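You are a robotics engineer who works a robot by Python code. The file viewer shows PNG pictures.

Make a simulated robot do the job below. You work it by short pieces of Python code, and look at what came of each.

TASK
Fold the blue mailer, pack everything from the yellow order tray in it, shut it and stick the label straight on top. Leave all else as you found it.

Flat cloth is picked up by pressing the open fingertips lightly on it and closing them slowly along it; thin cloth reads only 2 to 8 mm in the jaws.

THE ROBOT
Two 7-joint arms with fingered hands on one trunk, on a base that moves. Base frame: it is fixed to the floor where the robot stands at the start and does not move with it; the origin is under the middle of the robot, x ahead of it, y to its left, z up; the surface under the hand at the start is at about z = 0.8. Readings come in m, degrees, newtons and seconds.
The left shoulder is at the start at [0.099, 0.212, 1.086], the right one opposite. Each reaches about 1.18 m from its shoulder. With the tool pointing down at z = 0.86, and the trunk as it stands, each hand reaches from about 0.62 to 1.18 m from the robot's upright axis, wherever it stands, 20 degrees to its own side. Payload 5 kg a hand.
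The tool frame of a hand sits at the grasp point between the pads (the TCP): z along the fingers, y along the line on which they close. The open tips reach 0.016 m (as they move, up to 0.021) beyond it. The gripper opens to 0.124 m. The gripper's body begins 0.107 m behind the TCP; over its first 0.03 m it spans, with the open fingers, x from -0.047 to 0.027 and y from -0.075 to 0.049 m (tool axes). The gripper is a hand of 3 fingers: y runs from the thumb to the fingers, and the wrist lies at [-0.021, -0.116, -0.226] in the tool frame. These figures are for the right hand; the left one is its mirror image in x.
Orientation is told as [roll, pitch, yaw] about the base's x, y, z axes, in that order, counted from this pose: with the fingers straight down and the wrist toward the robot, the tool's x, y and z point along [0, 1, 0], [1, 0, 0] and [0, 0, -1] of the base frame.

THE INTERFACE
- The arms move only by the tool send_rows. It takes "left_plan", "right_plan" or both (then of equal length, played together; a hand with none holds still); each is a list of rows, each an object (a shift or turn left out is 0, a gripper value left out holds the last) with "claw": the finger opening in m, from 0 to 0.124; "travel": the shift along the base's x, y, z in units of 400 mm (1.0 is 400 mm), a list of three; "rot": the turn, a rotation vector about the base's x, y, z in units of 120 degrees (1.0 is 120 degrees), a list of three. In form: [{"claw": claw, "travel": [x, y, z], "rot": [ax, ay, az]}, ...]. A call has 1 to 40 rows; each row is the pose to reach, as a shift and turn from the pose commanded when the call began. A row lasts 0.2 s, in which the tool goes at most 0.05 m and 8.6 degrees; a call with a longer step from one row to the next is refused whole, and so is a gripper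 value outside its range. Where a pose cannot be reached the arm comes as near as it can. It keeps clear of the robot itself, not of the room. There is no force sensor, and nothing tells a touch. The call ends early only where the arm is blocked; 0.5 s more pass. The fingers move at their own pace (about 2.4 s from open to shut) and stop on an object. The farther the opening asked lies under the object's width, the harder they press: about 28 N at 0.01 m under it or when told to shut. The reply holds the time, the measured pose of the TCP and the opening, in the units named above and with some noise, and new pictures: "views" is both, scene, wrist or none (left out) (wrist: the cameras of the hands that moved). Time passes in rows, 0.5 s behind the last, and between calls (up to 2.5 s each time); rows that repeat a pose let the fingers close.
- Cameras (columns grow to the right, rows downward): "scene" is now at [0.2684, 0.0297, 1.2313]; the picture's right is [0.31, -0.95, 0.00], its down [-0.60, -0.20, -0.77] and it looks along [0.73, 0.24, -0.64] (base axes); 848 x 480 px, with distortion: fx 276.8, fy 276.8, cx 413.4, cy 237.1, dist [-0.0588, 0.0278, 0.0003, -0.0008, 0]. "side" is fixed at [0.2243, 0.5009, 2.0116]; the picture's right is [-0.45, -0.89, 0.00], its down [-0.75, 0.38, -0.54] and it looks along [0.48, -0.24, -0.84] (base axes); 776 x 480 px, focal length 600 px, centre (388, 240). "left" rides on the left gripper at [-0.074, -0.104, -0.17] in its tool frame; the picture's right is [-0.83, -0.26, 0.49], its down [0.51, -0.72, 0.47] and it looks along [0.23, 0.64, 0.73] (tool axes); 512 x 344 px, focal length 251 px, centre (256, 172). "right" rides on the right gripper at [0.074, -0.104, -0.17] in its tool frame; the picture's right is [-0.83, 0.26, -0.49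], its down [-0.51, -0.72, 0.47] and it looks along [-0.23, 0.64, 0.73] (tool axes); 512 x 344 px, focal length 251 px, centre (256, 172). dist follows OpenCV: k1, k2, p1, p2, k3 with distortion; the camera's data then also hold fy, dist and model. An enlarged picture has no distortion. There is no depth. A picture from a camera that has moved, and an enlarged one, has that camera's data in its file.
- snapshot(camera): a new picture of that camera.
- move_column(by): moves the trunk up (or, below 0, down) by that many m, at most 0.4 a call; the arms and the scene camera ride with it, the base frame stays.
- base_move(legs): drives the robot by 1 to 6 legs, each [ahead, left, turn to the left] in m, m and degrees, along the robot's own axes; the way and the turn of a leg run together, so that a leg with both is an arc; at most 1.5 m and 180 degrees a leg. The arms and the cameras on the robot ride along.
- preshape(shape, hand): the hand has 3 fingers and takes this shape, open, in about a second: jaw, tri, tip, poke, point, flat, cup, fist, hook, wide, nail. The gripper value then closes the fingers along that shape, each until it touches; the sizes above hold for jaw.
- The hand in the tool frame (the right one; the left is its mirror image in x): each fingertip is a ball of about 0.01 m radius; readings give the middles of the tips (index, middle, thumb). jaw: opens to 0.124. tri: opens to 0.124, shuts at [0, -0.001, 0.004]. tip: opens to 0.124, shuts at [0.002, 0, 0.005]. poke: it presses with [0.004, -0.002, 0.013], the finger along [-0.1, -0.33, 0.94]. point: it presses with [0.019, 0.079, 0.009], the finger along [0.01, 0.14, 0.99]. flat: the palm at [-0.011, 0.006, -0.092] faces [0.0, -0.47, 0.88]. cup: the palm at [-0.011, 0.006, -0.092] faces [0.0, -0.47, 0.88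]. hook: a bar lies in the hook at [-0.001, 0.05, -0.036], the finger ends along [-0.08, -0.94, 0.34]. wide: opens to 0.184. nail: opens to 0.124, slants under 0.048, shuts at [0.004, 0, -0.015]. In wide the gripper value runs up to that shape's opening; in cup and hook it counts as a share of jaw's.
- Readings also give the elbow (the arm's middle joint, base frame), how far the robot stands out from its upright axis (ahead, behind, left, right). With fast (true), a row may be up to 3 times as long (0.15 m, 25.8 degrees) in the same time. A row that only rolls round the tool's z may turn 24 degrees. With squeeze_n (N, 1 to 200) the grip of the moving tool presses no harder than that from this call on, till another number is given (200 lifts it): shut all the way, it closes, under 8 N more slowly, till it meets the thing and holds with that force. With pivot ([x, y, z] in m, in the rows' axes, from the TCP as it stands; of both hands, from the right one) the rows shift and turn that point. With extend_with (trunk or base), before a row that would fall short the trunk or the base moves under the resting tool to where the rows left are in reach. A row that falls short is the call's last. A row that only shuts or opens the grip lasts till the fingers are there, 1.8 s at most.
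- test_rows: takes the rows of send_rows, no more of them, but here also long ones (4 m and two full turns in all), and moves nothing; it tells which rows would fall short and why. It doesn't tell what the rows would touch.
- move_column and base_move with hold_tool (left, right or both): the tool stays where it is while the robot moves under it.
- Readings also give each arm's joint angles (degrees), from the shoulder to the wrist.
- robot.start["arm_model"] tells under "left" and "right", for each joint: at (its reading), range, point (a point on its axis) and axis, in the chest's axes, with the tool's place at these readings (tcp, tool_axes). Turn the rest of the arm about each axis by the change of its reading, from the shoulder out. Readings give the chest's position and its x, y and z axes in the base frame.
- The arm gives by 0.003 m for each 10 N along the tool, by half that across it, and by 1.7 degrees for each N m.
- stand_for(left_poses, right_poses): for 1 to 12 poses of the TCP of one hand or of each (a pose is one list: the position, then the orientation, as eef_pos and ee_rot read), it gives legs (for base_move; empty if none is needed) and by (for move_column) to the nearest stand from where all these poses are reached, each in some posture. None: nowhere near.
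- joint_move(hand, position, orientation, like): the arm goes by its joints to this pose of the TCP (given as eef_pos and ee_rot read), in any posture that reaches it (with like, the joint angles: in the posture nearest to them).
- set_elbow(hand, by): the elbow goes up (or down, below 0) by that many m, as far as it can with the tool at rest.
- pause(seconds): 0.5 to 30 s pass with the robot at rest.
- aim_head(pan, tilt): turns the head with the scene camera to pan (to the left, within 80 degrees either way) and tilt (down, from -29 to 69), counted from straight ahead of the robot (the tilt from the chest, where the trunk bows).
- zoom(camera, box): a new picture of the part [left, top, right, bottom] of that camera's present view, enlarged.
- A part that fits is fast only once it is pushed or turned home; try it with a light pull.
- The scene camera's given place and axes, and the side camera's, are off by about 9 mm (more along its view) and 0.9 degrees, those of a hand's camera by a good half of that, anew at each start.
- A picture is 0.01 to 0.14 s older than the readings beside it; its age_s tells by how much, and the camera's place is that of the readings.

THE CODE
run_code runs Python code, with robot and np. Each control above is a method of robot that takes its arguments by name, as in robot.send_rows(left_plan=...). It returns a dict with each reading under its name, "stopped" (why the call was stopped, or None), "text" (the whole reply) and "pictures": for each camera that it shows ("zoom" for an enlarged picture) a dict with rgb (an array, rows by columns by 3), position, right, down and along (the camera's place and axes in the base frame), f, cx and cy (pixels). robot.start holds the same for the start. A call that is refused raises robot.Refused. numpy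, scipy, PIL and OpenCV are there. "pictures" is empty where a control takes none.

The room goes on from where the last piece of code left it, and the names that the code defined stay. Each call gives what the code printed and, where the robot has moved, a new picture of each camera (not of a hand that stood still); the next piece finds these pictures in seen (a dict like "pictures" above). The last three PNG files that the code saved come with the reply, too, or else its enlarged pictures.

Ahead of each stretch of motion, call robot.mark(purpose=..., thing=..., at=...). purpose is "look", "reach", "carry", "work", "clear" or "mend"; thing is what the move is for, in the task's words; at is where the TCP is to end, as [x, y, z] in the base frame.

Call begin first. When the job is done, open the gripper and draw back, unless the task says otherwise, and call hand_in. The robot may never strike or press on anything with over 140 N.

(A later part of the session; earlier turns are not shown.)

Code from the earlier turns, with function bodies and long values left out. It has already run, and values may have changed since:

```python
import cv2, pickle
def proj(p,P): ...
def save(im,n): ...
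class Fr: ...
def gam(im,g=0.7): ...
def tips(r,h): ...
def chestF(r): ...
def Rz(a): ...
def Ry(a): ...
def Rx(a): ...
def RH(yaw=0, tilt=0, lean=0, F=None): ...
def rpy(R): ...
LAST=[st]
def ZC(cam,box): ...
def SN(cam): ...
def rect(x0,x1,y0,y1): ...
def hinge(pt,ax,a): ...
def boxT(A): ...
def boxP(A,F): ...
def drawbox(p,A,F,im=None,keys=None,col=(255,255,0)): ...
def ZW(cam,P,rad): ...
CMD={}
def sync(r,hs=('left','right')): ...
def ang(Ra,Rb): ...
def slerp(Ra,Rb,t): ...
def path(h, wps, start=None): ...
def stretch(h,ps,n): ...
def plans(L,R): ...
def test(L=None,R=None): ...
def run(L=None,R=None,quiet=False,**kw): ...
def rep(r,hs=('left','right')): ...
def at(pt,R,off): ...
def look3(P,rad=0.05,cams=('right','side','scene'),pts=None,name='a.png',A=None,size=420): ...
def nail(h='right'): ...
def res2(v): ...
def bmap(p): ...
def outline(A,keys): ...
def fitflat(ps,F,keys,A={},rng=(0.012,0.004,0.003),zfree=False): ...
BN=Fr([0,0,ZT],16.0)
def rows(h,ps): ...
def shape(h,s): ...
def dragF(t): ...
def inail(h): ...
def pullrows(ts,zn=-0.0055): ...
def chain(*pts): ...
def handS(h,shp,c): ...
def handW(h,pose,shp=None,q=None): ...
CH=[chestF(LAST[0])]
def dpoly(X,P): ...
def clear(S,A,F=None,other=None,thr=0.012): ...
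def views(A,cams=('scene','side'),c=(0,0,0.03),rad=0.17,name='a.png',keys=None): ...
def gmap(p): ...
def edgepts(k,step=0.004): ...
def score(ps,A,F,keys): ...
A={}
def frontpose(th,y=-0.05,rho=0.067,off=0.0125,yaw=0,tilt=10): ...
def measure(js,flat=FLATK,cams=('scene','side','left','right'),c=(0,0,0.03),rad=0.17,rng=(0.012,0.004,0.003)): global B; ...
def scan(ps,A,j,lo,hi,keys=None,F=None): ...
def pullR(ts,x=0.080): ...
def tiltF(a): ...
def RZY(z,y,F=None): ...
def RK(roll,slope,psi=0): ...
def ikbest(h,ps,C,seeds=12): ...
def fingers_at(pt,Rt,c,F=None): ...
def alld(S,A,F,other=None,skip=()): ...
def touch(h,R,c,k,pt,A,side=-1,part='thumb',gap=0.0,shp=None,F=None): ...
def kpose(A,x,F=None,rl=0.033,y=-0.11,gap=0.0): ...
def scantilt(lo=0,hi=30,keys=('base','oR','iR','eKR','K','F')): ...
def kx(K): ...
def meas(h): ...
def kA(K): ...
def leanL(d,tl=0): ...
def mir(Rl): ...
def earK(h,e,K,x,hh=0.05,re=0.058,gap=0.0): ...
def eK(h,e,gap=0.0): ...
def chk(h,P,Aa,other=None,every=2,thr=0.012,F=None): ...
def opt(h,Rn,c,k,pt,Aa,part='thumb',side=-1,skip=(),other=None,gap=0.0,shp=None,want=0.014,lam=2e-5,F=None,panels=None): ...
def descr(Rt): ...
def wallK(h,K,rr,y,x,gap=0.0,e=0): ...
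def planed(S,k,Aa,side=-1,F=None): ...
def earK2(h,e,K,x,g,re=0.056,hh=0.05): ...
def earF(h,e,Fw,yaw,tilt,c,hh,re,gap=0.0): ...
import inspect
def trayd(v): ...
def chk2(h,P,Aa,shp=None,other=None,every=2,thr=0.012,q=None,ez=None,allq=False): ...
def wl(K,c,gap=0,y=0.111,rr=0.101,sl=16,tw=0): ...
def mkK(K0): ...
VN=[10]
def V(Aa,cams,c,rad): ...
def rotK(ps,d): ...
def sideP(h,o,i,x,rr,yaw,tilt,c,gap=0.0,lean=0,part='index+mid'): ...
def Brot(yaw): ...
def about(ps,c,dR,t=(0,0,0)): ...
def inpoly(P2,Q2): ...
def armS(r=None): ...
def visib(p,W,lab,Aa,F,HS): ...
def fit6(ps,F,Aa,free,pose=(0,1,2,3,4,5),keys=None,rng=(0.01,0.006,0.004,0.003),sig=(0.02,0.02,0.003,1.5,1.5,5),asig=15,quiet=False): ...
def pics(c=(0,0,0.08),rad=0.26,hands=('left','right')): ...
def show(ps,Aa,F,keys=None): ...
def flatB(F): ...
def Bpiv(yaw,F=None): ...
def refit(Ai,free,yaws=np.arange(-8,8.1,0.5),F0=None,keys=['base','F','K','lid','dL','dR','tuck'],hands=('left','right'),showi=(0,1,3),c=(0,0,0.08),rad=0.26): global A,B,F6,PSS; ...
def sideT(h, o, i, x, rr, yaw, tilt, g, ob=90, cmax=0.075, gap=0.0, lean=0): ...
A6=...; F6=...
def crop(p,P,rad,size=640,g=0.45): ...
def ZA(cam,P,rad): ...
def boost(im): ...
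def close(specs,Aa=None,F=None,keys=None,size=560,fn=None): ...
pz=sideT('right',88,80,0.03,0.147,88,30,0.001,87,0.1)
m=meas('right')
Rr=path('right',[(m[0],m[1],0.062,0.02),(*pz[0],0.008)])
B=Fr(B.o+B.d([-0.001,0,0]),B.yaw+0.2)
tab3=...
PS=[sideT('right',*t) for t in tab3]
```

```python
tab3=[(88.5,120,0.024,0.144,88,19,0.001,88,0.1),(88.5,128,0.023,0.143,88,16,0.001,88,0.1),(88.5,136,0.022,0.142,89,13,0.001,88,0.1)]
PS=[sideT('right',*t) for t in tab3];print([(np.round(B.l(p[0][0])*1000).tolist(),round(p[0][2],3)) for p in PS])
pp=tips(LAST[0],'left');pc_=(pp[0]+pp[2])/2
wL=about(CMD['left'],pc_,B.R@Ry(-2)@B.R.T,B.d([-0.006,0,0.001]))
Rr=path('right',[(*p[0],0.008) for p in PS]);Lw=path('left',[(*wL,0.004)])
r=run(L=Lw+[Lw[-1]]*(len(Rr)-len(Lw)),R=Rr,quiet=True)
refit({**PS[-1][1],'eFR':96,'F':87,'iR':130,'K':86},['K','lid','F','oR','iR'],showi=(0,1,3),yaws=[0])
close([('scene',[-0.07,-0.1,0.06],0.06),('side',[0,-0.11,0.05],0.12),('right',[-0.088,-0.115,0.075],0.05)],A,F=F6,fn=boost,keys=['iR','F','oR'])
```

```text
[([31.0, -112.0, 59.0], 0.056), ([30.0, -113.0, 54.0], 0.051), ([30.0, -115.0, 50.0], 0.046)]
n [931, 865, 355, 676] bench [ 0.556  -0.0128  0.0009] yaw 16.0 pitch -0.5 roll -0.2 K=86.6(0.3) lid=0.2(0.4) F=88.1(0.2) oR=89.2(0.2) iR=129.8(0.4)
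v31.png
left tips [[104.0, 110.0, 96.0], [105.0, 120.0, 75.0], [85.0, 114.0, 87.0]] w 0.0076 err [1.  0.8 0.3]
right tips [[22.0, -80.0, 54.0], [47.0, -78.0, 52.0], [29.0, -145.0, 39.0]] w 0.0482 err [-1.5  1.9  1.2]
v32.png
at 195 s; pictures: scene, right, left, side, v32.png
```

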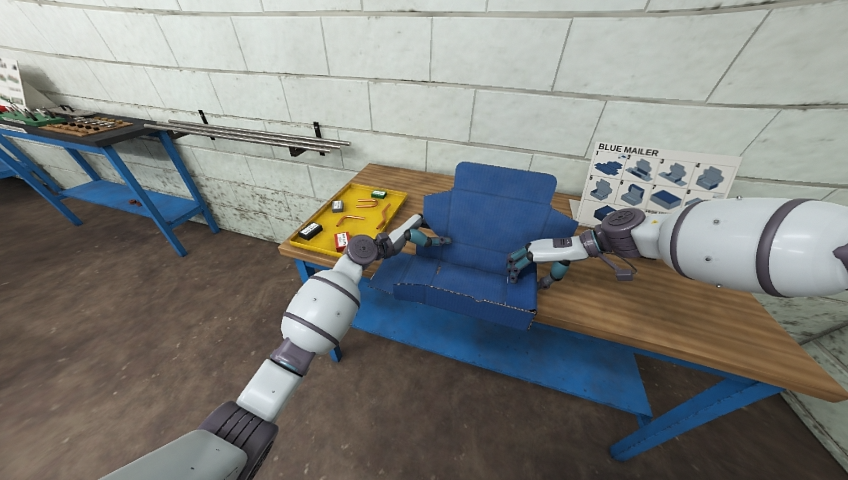

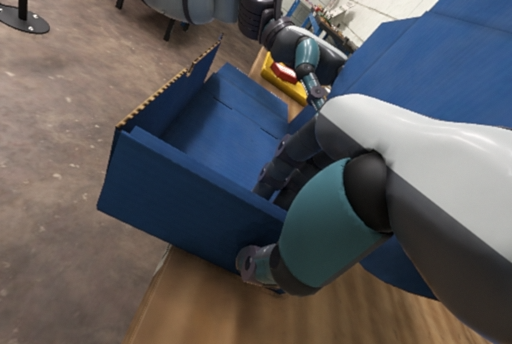

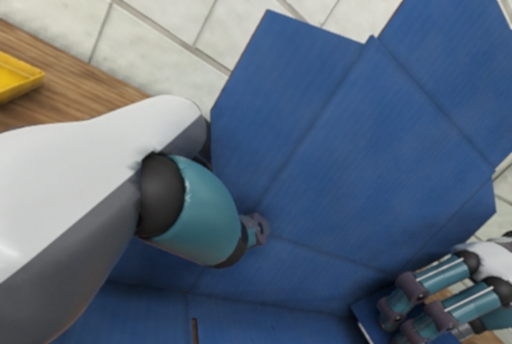

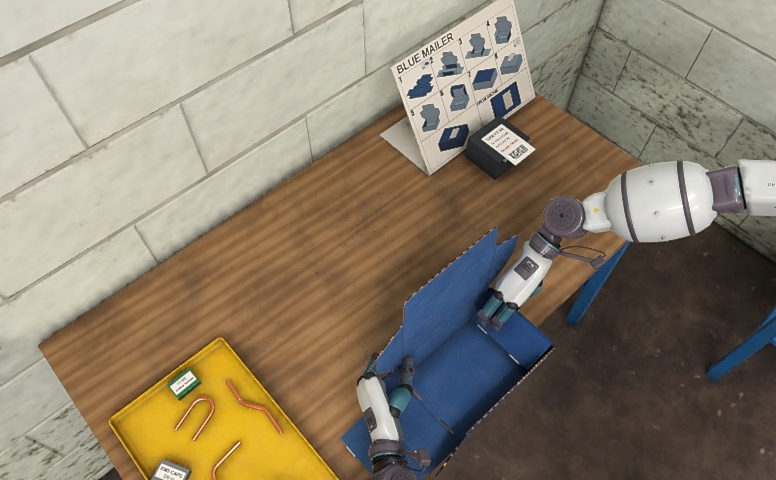

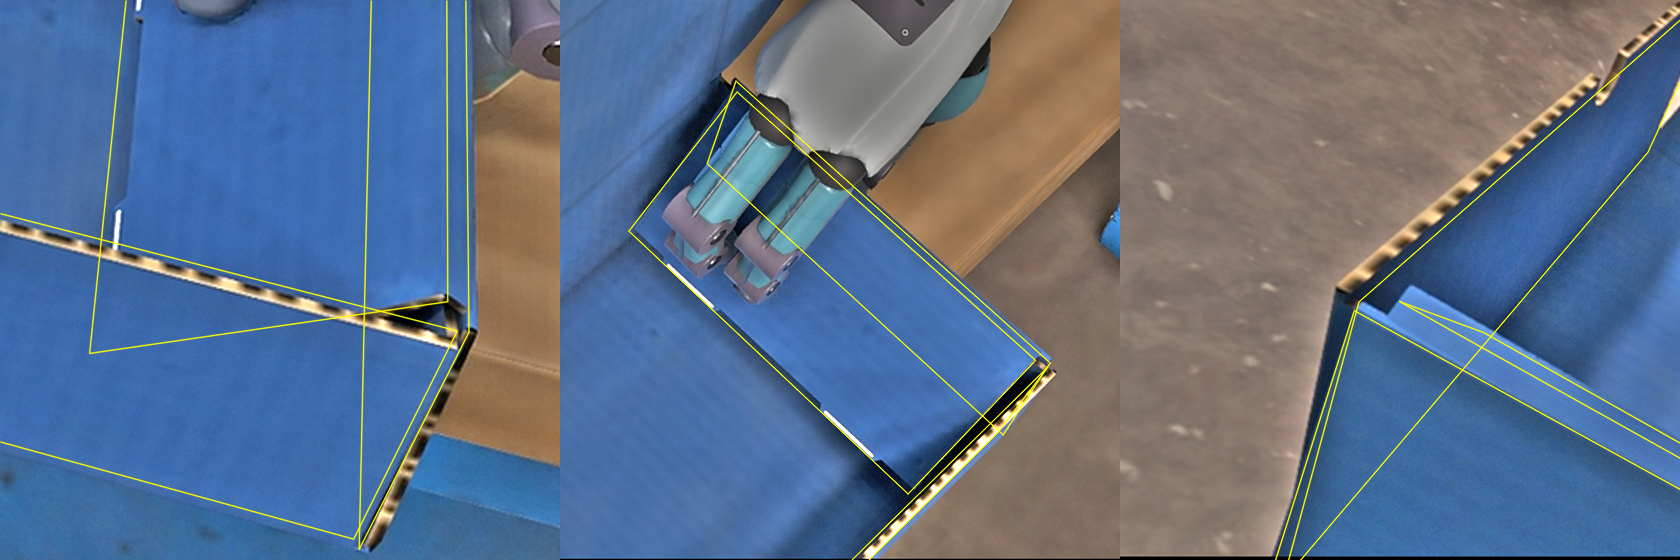

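```python
tab3=[(89,146,0.019,0.141,89,9,0.001,89,0.1),(89,156,0.016,0.14,90,6,0.0005,89,0.1),(89.5,166,0.014,0.139,90,3,0.0,89.5,0.1),(90,174,0.012,0.138,90,1,0.0,90,0.1),(90,180,0.012,0.138,90,0,0.0,90,0.1)]
PS=[sideT('right',*t) for t in tab3];print([(np.round(B.l(p[0][0])*1000).tolist(),round(p[0][2],3)) for p in PS])
Rr=path('right',[(*p[0],0.008) for p in PS]+[(None,None,0.002,None)])
r=run(R=Rr,quiet=True);print(r['text'][-300:])
refit({**PS[-1][1],'eFR':90,'eKR':90,'iR':175},['K','lid','F','oR','iR'],showi=(0,1,3),yaws=[0])
close([('scene',[-0.0,-0.12,0.03],0.08),('side',[0,-0.12,0.03],0.11),('left',[0.02,-0.12,0.03],0.09)],None,F=F6,fn=boost)
```

```text
[([27.0, -117.0, 45.0], 0.038), ([24.0, -120.0, 41.0], 0.03), ([22.0, -124.0, 37.0], 0.021), ([20.0, -127.0, 36.0], 0.014), ([20.0, -129.0, 34.0], 0.009)]
-300.0]
trunk travel left (down, up): [-0.445, 0.119]
robot x, y, heading: [-0.1769, -0.0853, 16.2]
stands out: [0.893, 0.26, 0.457, 0.547]
chest position: [-0.1274, -0.0712, 1.2627]
chest axes: [[0.8638, 0.2493, -0.4378], [-0.2773, 0.9608, 0.0], [0.4207, 0.1214, 0.899]]
head pan, tilt: [18.2, 39.4]
n [948, 901, 386, 611] bench [ 0.5522 -0.0096  0.0002] yaw 14.2 pitch -0.8 roll 0.0 K=85.7(0.3) lid=1.0(0.4) F=86.3(0.2) oR=88.5(0.2) iR=181.5(0.4)
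v33.png
left tips [[105.0, 110.0, 96.0], [105.0, 119.0, 73.0], [86.0, 113.0, 87.0]] w 0.0075 err [1.  0.5 0.2]
right tips [[19.0, -119.0, 32.0], [42.0, -114.0, 31.0], [27.0, -144.0, 33.0]] w 0.0189 err [-1.7 -0.3  0.1]
v34.png
at 198 s; pictures: scene, right, side, v34.png
```

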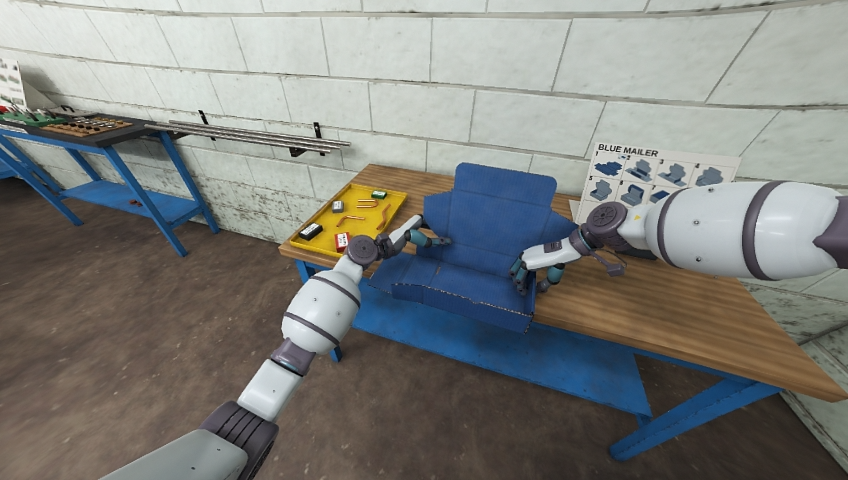

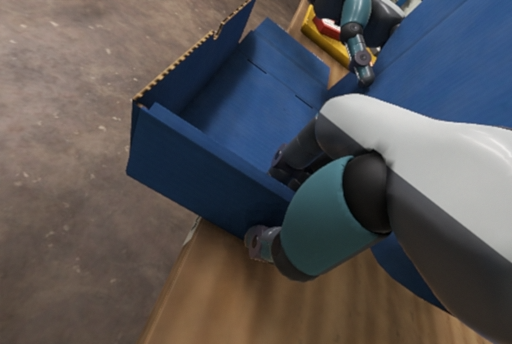

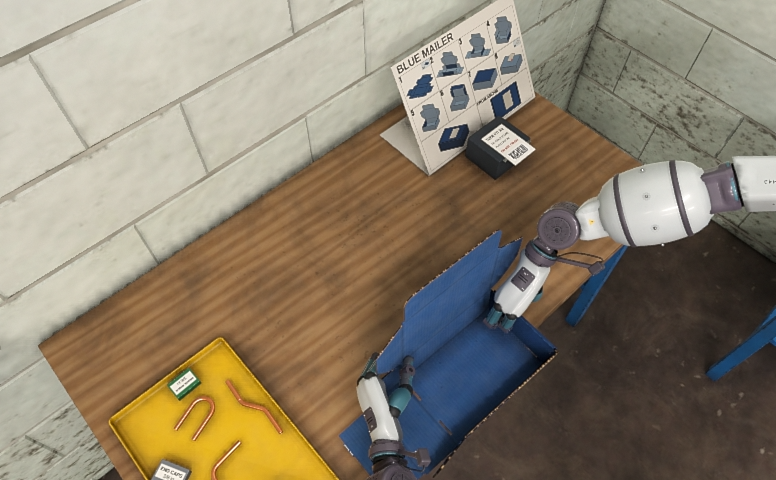

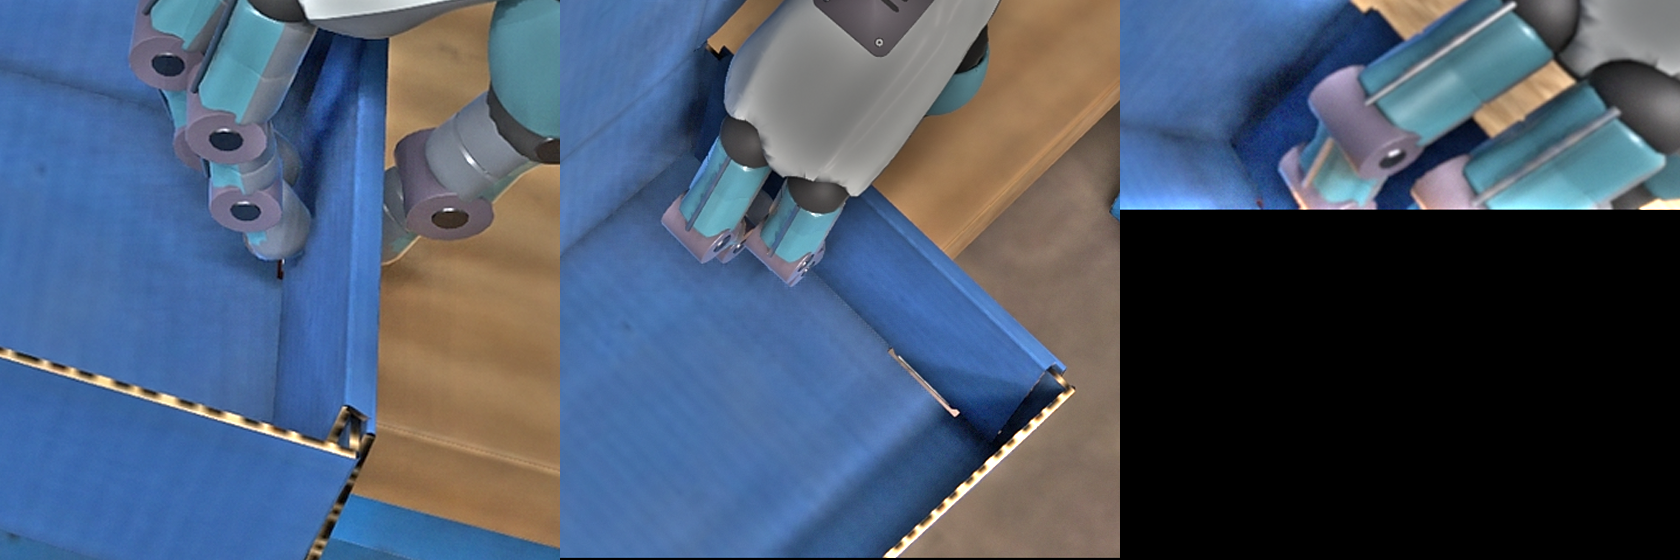

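```python
r=run(R=path('right',[(CMD['right'][0]+[0,0,-0.006],None,None,0.002)]),quiet=False);print([l for l in r['text'].split('\n') if not l.startswith(('left_','right_','chest','robot','stands','head','trunk'))])
close([('scene',[-0.08,-0.128,0.075],0.025),('side',[-0.045,-0.127,0.0],0.04),('scene',[0.03,-0.127,0.0],0.04),('right',[-0.08,-0.128,0.08],0.025)],None,F=F6,fn=boost)
```

```text
t 198.5
  left box [ 84.1 114.5  88.2] err [0.4 0.6 0.5] 0.4deg w 0.0075 q [ 44.  19.  -7.  90.  79. -40.  11.] el [-0.05  0.34  0.83]
     tips [[102.8, 110.4, 98.2], [103.5, 118.8, 75.1], [84.3, 113.5, 88.4]] tool [[-7.8, 19.4, 5.3], [16.5, 16.1, 5.5], [-0.6, 0.0, 0.9]]
  right box [  26.8 -130.9   31.9] err [-1.7  0.7  3.8] 0.3deg w 0.0179 q [ 124.   33. -129.   81.  -31.   40.  101.] el [ 0.41 -0.38  1.29]
     tips [[18.2, -118.4, 29.7], [41.7, -115.2, 28.3], [26.6, -143.1, 30.9]] tool [[8.3, 12.7, 2.2], [-15.3, 15.3, 3.5], [0.5, -12.2, 1.0]]
['t: 198.5', "right joints allow a turn about the tool's z of: [30.0, -300.0]"]
v35.png
at 199 s; pictures: scene, side
```

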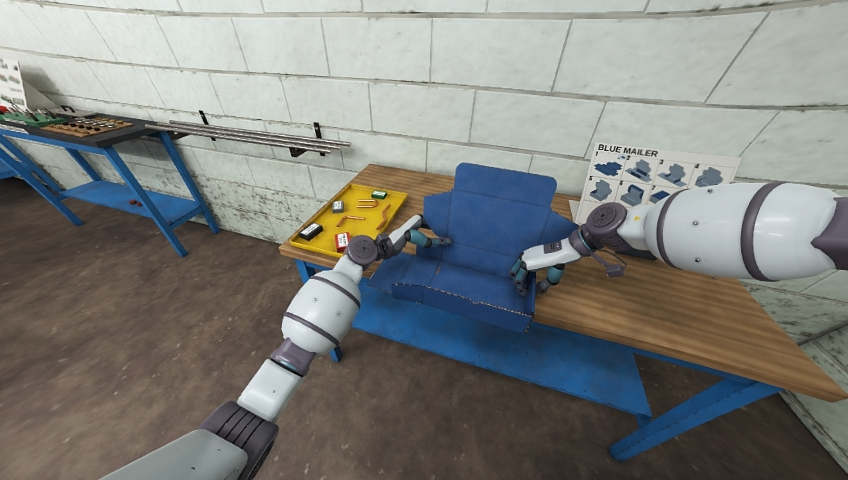

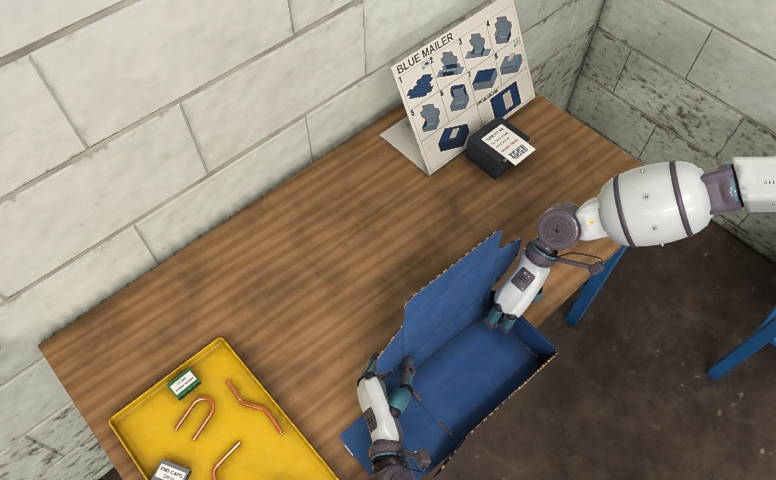

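View /workdir/runs/start0/v35.png

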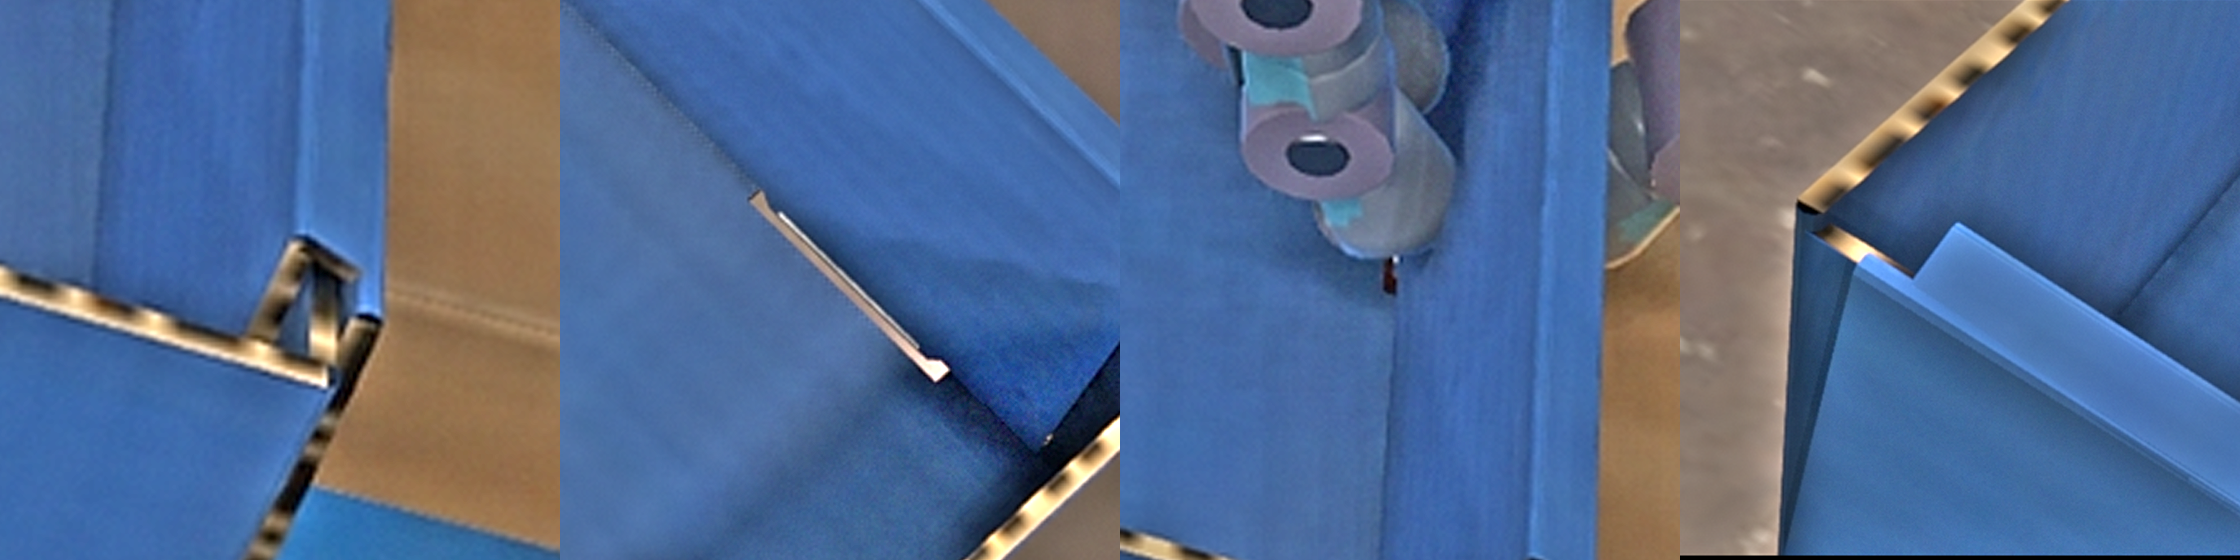

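```python
r=run(R=path('right',[(None,None,0.0,None),(CMD['right'][0]+[0,0,-0.007],None,0.0,0.0025)]),squeeze_n=35)
close([('scene',[-0.08,-0.128,0.075],0.025),('side',[-0.045,-0.127,0.0],0.04),('scene',[0.03,-0.127,0.0],0.04),('right',[-0.08,-0.128,0.08],0.025)],None,F=F6,fn=boost)
```

```text
t 199.6
  left box [ 82.8 115.4  88.5] err [-0.9  1.5  0.8] 0.4deg w 0.0075 q [ 44.  19.  -7.  90.  79. -40.  11.] el [-0.05  0.34  0.83]
     tips [[101.5, 111.2, 98.5], [102.1, 119.6, 75.4], [83.0, 114.3, 88.7]] tool [[-7.8, 19.4, 5.3], [16.5, 16.1, 5.5], [-0.6, 0.0, 0.9]]
  right box [  26.5 -132.8   31.4] err [-2.  -1.2 10.3] 0.0deg w 0.0148 q [ 124.   33. -129.   81.  -31.   40.  101.] el [ 0.41 -0.38  1.29]
     tips [[18.0, -121.7, 28.5], [41.3, -119.2, 29.7], [26.4, -143.8, 30.4]] tool [[8.2, 11.4, 2.9], [-15.2, 13.1, 1.7], [0.5, -11.0, 1.0]]
v36.png
at 200 s; pictures: scene, side
```

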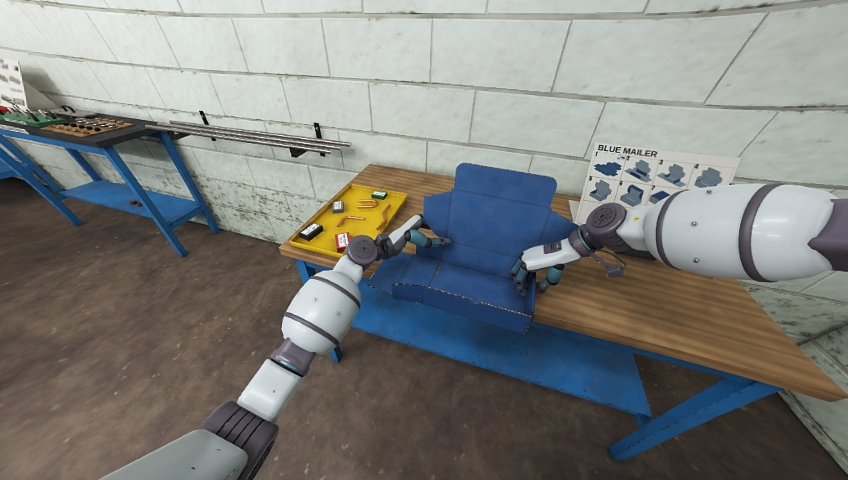

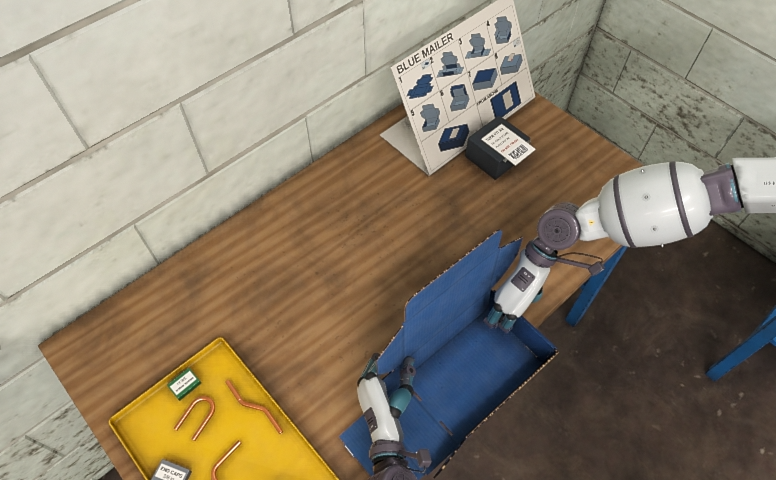

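View /workdir/runs/start0/v36.png

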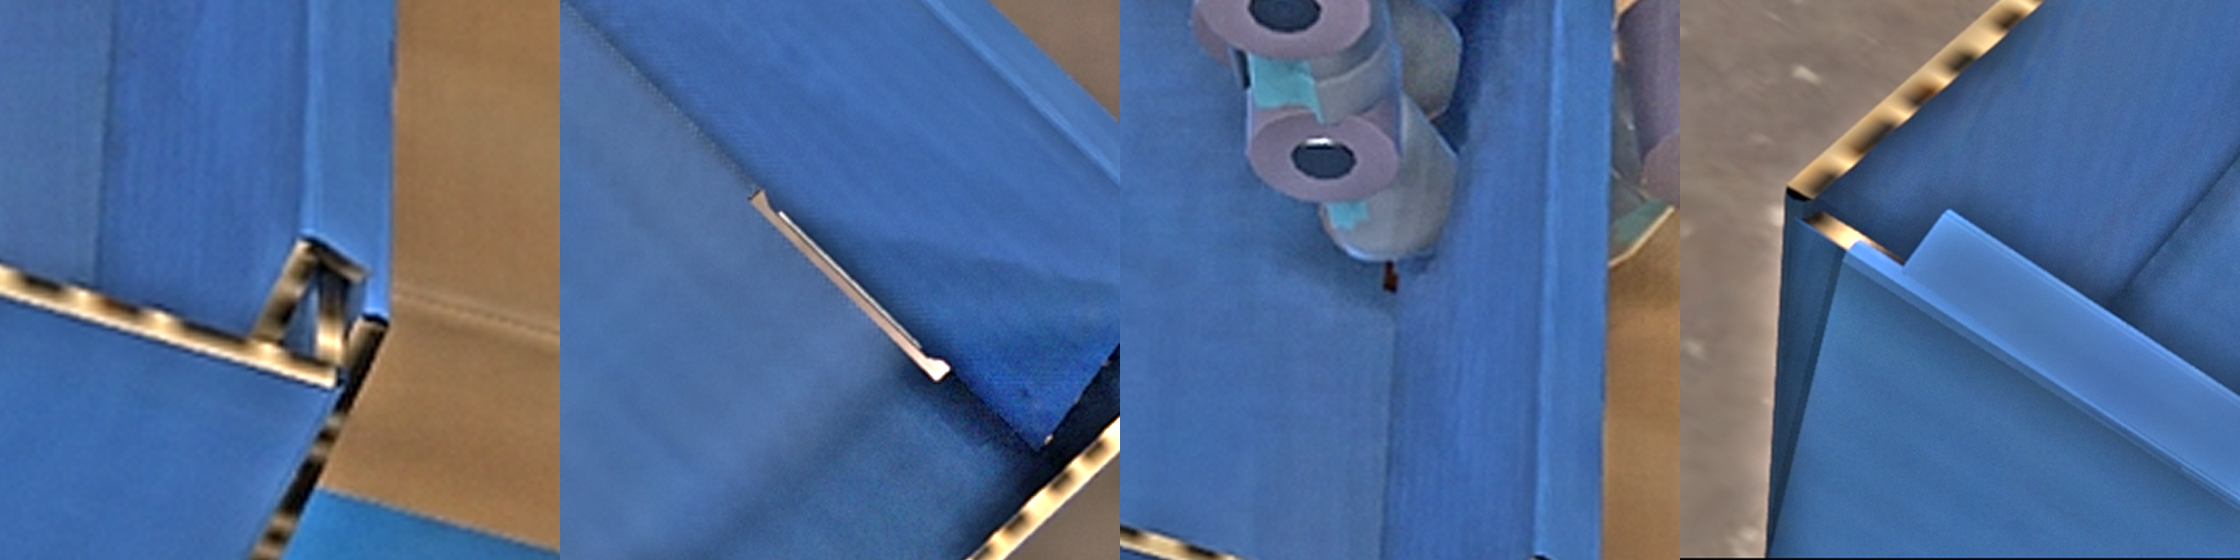

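```python
p_=meas('right')[0];p_=np.r_[CMD['right'][0][:2],p_[2]+0.001]
r=run(R=path('right',[(p_,None,0.0,0.006),(p_+B.d([0,0.008,0]),None,0.04,0.003)]),squeeze_n=20)
refit({**A,'eFR':90,'eKR':90},['K','lid','F','oR','iR'],showi=(0,1,3),yaws=[0])
close([('scene',[-0.08,-0.128,0.075],0.025),('side',[-0.045,-0.127,0.0],0.04),('scene',[0.03,-0.127,0.0],0.04),('right',[-0.08,-0.128,0.08],0.025)],None,F=F6,fn=boost)
```

```text
t 201.1
  left box [ 83.2 115.8  87.2] err [-0.5  1.9 -0.5] 0.5deg w 0.0075 q [ 44.  19.  -7.  90.  79. -40.  11.] el [-0.05  0.34  0.83]
     tips [[101.9, 111.6, 97.1], [102.5, 120.0, 74.1], [83.4, 114.7, 87.4]] tool [[-7.8, 19.4, 5.3], [16.5, 16.1, 5.5], [-0.6, 0.0, 0.9]]
  right box [  27.3 -124.1   31.8] err [-1.2 -0.5 -0.6] 0.3deg w 0.024 q [ 124.   32. -129.   81.  -31.   40.  102.] el [ 0.41 -0.38  1.29]
     tips [[17.5, -107.5, 28.8], [42.7, -106.5, 29.5], [27.3, -143.8, 29.4]] tool [[9.2, 16.9, 2.9], [-16.0, 17.1, 2.2], [0.6, -19.7, 2.5]]
n [887, 804, 374, 630] bench [ 0.552  -0.0131  0.0011] yaw 14.6 pitch -0.5 roll -0.4 K=86.7(0.3) lid=-0.4(0.4) F=85.3(0.2) oR=88.7(0.3) iR=165.6(2.1)
v37.png
left tips [[104.0, 114.0, 96.0], [104.0, 122.0, 73.0], [85.0, 117.0, 86.0]] w 0.0075 err [-0.5  1.9 -0.5]
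right tips [[17.0, -104.0, 27.0], [42.0, -104.0, 27.0], [27.0, -141.0, 27.0]] w 0.024 err [-1.2 -0.5 -0.6]
v38.png
at 202 s; pictures: scene, right, side
```

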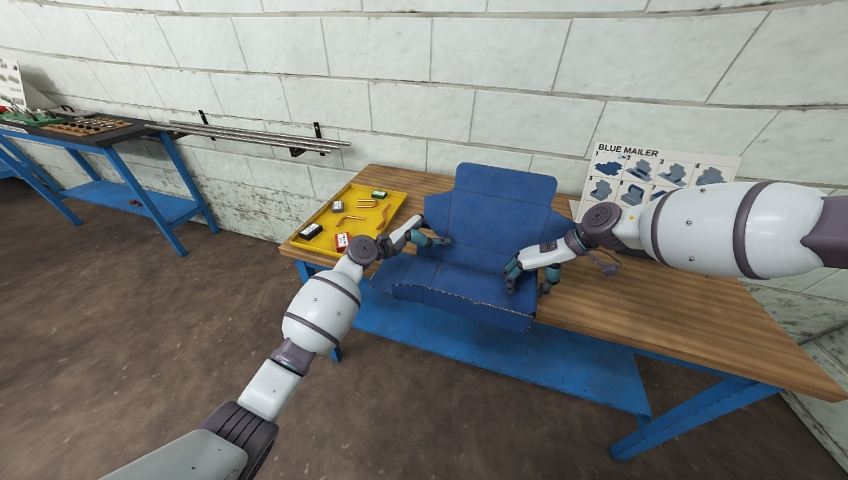

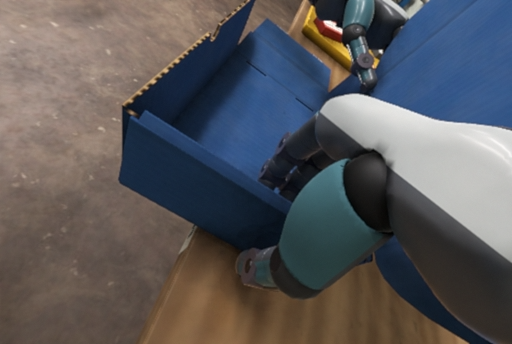

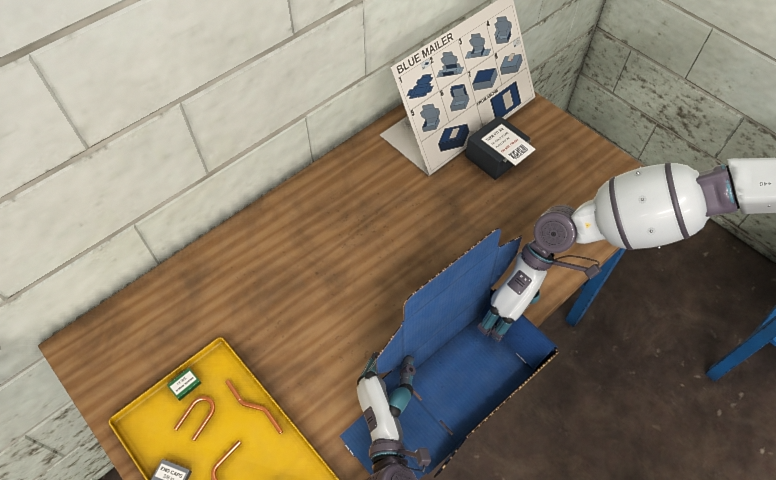

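View /workdir/runs/start0/v38.png

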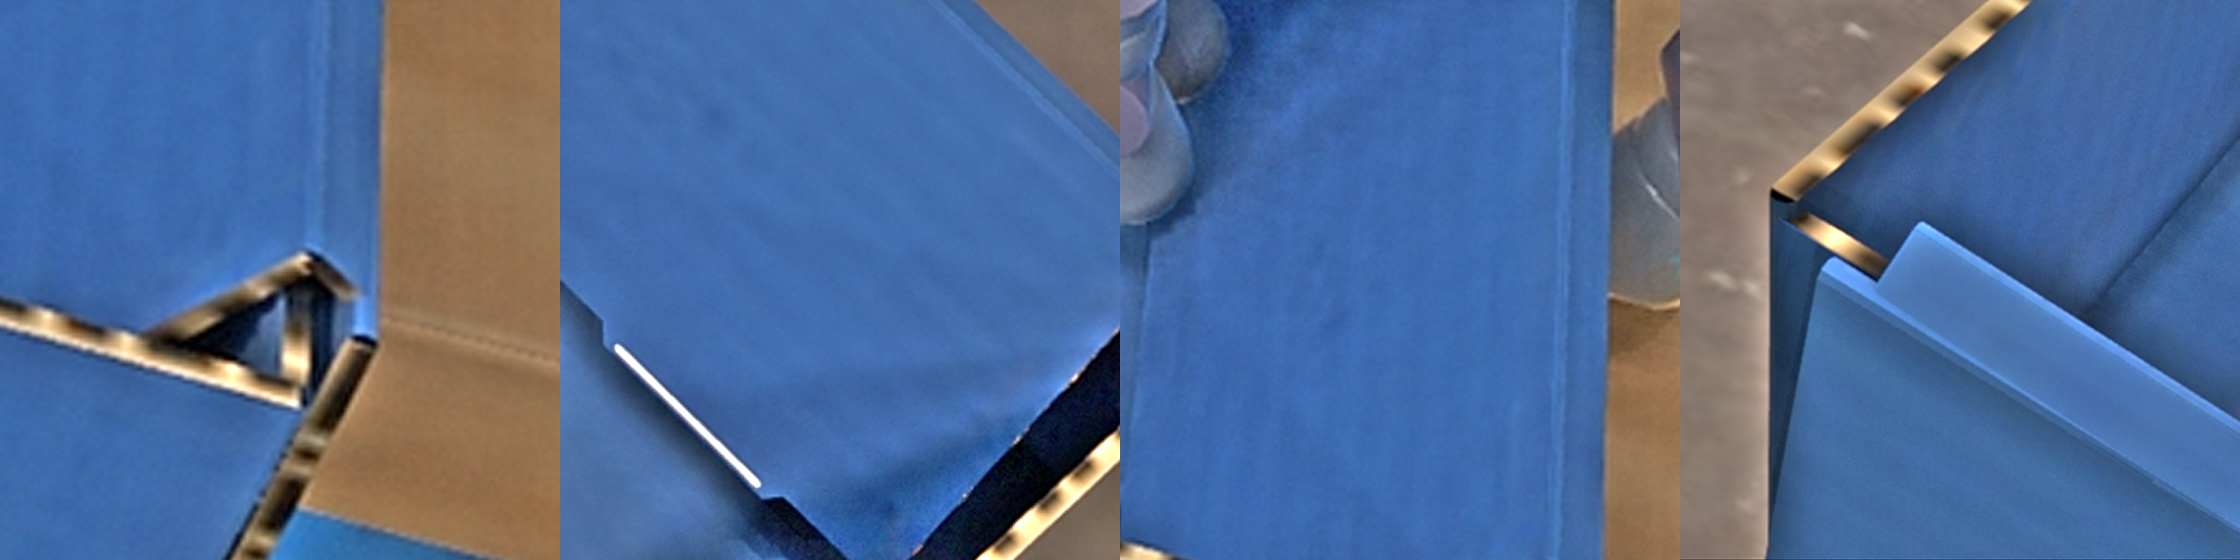

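```python
B=Fr(BN.w([0.552,-0.0115,0]),14.4);A.update(oR=89.5,iR=180,eFR=90,eKR=90)
pz=sideT('right',90,180,0.018,0.138,90,0,0.0,90,0.1)[0];print(np.round(B.l(pz[0])*1000),pz[2])
pp=tips(LAST[0],'left');pc_=(pp[0]+pp[2])/2;tt=BN.d([0.012,0,0]);n=6;th=9.5
R1=path('right',[(pz[0],pz[1],0.012,0.003),(None,None,0.0,None)])
L=[about(CMD['left'],pc_,np.eye(3),tt*i/n+[0,0,0.001]) for i in range(1,n+1)];Rr=[about(R1[-1],pc_,Rz(th*i/n),tt*i/n) for i in range(1,n+1)]
Bp=Fr(pc_+Rz(th)@(B.o-pc_)+tt,B.yaw+th);print(BN.l(Bp.o),Bp.yaw)
test(R=R1+Rr)
robot.mark(purpose='mend',thing='right inner wall of the mailer',at=list(map(float,Rr[-1][0])))
r=run(R=R1,quiet=True,squeeze_n=20);r=run(L=L,R=Rr)
refit(A,['K','lid','F','oR','iR','eFL'],F0=Bp,showi=(0,1,3),yaws=np.arange(-3,3.1,0.5))
```

```text
[  26. -129.   34.] 0.008999999999999972
[ 0.5838 -0.0259  0.    ] 23.9
10 every row is in reach
right fingertips at the last pose, as now bent (base frame): [[0.621, 0.056, 0.831], [0.644, 0.064, 0.831], [0.657, -0.001, 0.832]]
t 205.2
  left box [ 96.6 118.7  88.9] err [0.2 2.9 0.2] 0.4deg w 0.0073 q [ 45.  19.  -7.  88.  80. -40.  11.] el [-0.04  0.33  0.84]
     tips [[117.0, 115.3, 99.3], [114.2, 123.2, 77.5], [96.7, 117.7, 89.1]] tool [[-7.7, 21.3, 4.9], [14.8, 14.9, 4.3], [-0.6, 0.0, 0.9]]
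  right box [  76.4 -136.2   32.7] err [-3.2  0.3 -1.4] 0.4deg w 0.0121 q [ 119.   29. -123.   66.  -31.   54.   92.] el [ 0.43 -0.35  1.26]
     tips [[65.1, -125.2, 29.2], [88.9, -120.4, 29.5], [77.3, -147.9, 30.5]] tool [[9.4, 12.7, 3.6], [-14.9, 13.6, 3.1], [1.0, -11.7, 2.2]]
n [936, 858, 492, 550] bench [ 0.5862 -0.0232  0.0003] yaw 24.5 pitch -0.9 roll -0.1 K=83.8(0.2) lid=2.8(0.3) F=87.0(0.2) oR=88.5(0.3) iR=182.4(0.6) eFL=-8.0(0.5)
v39.png
left tips [[105.0, 110.0, 97.0], [103.0, 118.0, 76.0], [85.0, 116.0, 88.0]] w 0.0073 err [0.7 2.8 0.2]
right tips [[11.0, -118.0, 29.0], [35.0, -117.0, 28.0], [19.0, -143.0, 30.0]] w 0.0121 err [-3.1  0.9 -1.4]
at 205 s; pictures: scene, right, left, side
```

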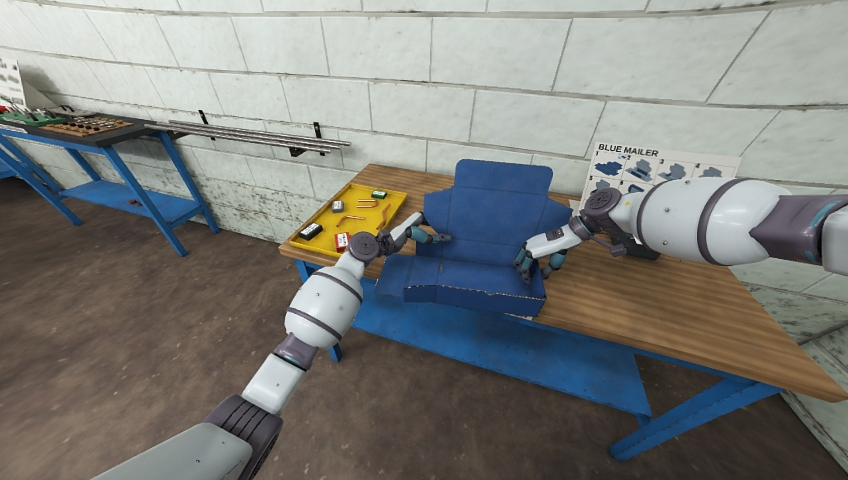

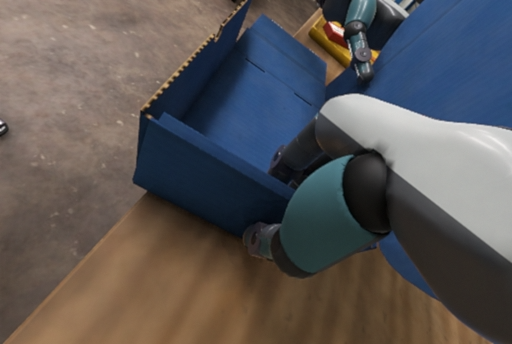

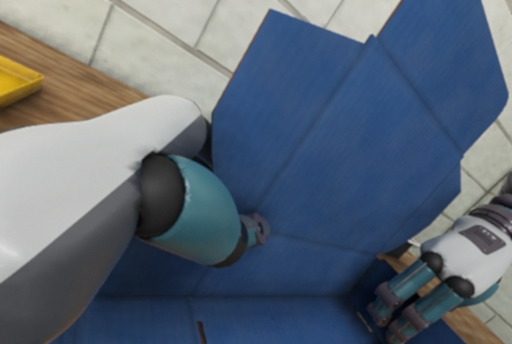

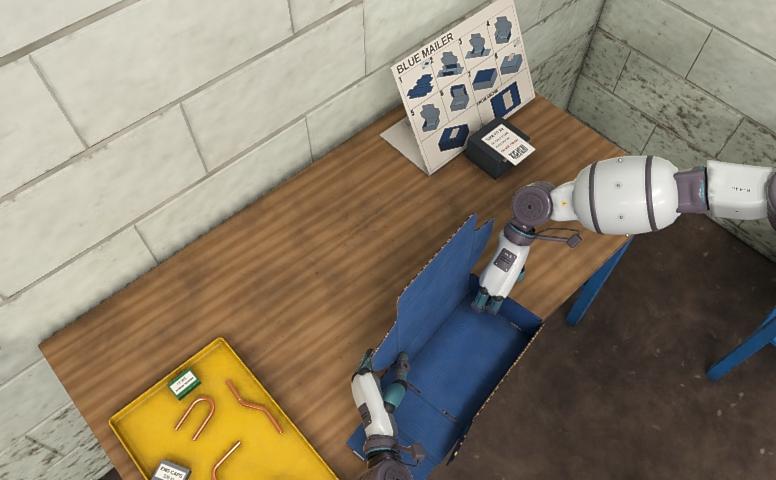

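View /workdir/runs/start0/v39.png

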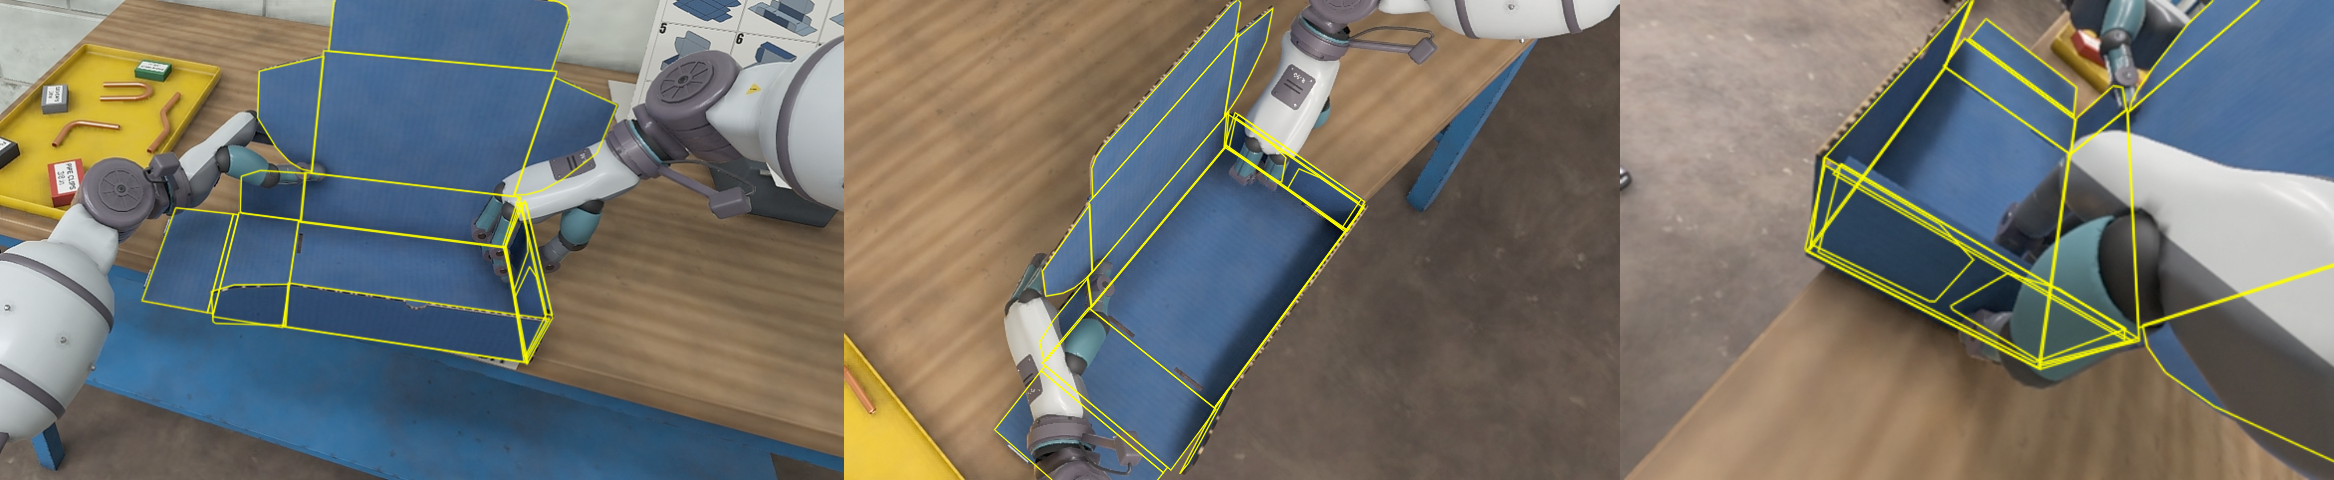

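```python
CH[0]=chestF(LAST[0]);othR=handW('right',meas('right'),'jaw',LAST[0]['right_joint angles'])
A.update(K=85,lid=1.5,iR=181,oR=89)
Rp=mir(RK(15,42,35));H=handS('left','jaw',0.0);mt=H['mid'][0,:3]
def pressL(x,y,z): return [B.w([x,y,z+0.01])-Rp@mt,Rp,0.0]
cur=CMD['left'];Rm=slerp(cur[1],Rp,0.3)
wps=[(cur[0]+B.d([0.006,0.003,0.001]),cur[1],0.035,0.004),(B.w([0.096,0.165,0.108]),cur[1],0.04,0.03),(B.w([0.092,0.222,0.128]),slerp(cur[1],Rp,0.1),0.035,0.03),(B.w([0.04,0.215,0.135]),Rm,0.02,0.035),(B.w([-0.01,0.1,0.14]),slerp(cur[1],Rp,0.65),0.0,0.045),(pressL(-0.04,-0.1,0.115)[0],Rp,0.0,0.045),(*pressL(-0.04,-0.127,0.093),0.025)]
PL=path('left',wps);print(len(PL))
q=chk2('left',PL+[pressL(-0.04,-0.127,0.083)],A,'jaw',othR,every=1,thr=0.012)
test(L=PL)
```

```text
19
0 [ 45  19  -7  88  80 -40  10] el0.84  index-lid:-1 index-dL:2 palm-dL:4 index2-dL:4 index2-lid:4 mid-lid:6 mid-K:6
1 [ 46  19  -7  87  81 -40  10] el0.84  palm-dL:6 index-lid:9 index-dL:12 TRAY-wrist:29
7 [ 46  31  -4  93  80 -52  22] el0.88  index-dL:11
15 [ 71  25 -42  98  59 -76  69] el0.96  index2~palm:15 index~palm:15 index2~index2:20 index~index2:20 mid2~index2:26 mid~index2:26 mid2~palm:29
16 [ 76  22 -47  95  59 -77  73] el0.98  index2~palm:-5 mid2~palm:-4 mid2~index2:2 index~palm:8 mid~palm:11 index2~index2:15 mid~index2:16
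17 [ 77  21 -50  94  59 -74  74] el0.98  index2~palm:-18 mid2~palm:-16 mid2~index2:-8 index~palm:8 mid2~mid2:8 index2~index2:11 mid~palm:12
18 [ 77  21 -52  93  59 -72  74] el0.98  mid2~palm:-27 index2~palm:-26 mid2~index2:-12 mid2~mid2:-1 index2~thumb2:5 palm~palm:7 mid-oR:11
19 [ 78  22 -54  92  60 -71  75] el0.99  index2~palm:-26 mid2~palm:-21 mid2~index2:-18 mid2~mid2:-7 palm~palm:-1 mid-oR:1 mid-sR:2
19 every row is in reach
left fingertips at the last pose, as now bent (base frame): [[0.607, -0.006, 0.914], [0.591, 0.008, 0.903], [0.586, -0.003, 0.921]]
at 205 s; pictures: scene, side
```

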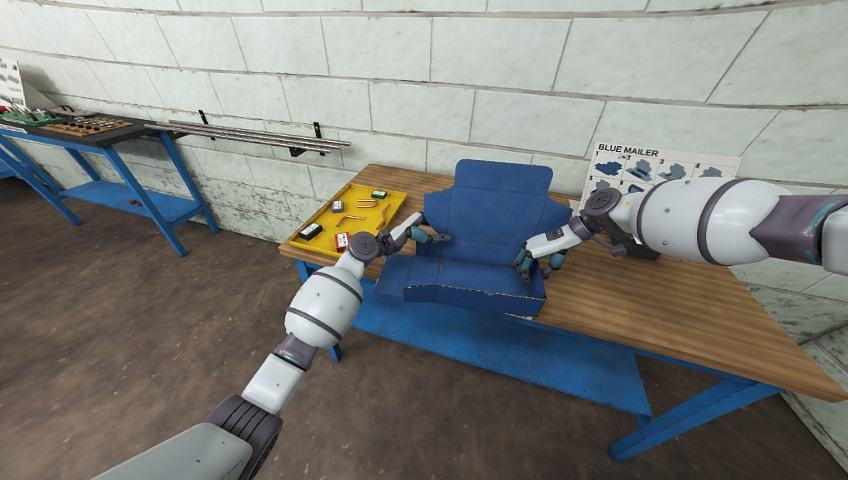

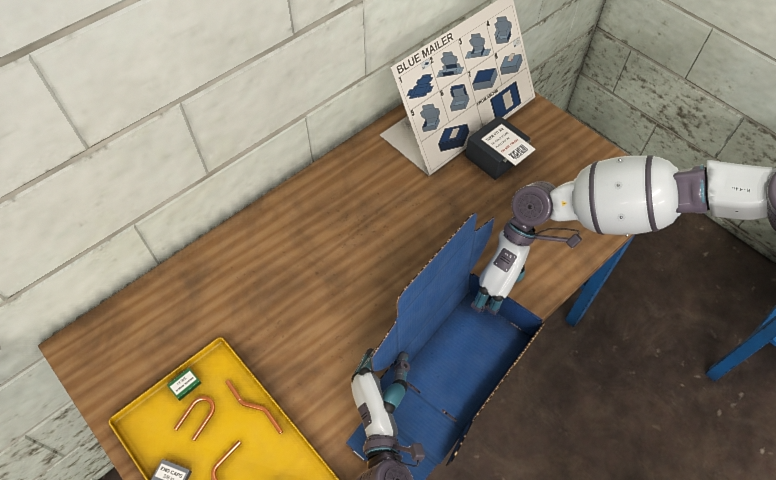

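```python
Rp=mir(RK(20,42,-38));print(np.round(B.R.T@Rp,2))
wps=[(cur[0]+B.d([0.006,0.003,0.001]),cur[1],0.035,0.004),(B.w([0.096,0.165,0.108]),cur[1],0.04,0.03),(B.w([0.092,0.226,0.128]),slerp(cur[1],Rp,0.05),0.035,0.03),(B.w([0.04,0.215,0.135]),slerp(cur[1],Rp,0.25),0.02,0.035),(B.w([-0.015,0.1,0.135]),slerp(cur[1],Rp,0.65),0.0,0.045),(pressL(-0.043,-0.1,0.11)[0],Rp,0.0,0.045),(*pressL(-0.043,-0.127,0.093),0.025)]
PL=path('left',wps);print(len(PL))
q=chk2('left',PL+[pressL(-0.043,-0.127,0.083)],A,'jaw',othR,every=1,thr=0.012)
z=robot.test_rows(left_plan=rows('left',PL));print(z['text'][:200])
```

```text
[[-0.27  0.85  0.46]
 [ 0.63  0.51 -0.59]
 [-0.73  0.13 -0.67]]
19
0 [ 45  19  -7  88  80 -40  10] el0.84  index-lid:-1 index-dL:2 palm-dL:4 index2-dL:4 index2-lid:4 mid-lid:6 mid-K:6
1 [ 46  19  -7  87  81 -40  10] el0.84  palm-dL:6 index-lid:9 index-dL:12 TRAY-wrist:29
15 [ 42   2 -30 117 -17 -71  83] el0.80  index~palm:19 index~index2:20
16 [ 45   0 -36 113 -23 -76  88] el0.81  index~palm:23 index2~palm:26 mid~palm:30
17 [ 47   1 -39 112 -23 -76  91] el0.82  index2~palm:24 index~palm:24 index~thumb2:28 mid2~palm:29
18 [ 48   2 -41 110 -24 -76  94] el0.82  index2~palm:22 index~thumb2:24 index~palm:26 mid2~palm:27
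19 [ 48   3 -42 109 -24 -75  96] el0.82  mid-iR:2 mid-sR:3 mid-oR:4 mid-eFR:5 index2~palm:21 index~thumb2:26 mid2~palm:27
every row is in reach
left fingertips at the last pose, as now bent (base frame): [[0.602, 0.004, 0.923], [0.587, 0.01, 0.906], [0.584, -0.009, 0.918]]
at 205 s; pictures: scene, side
```

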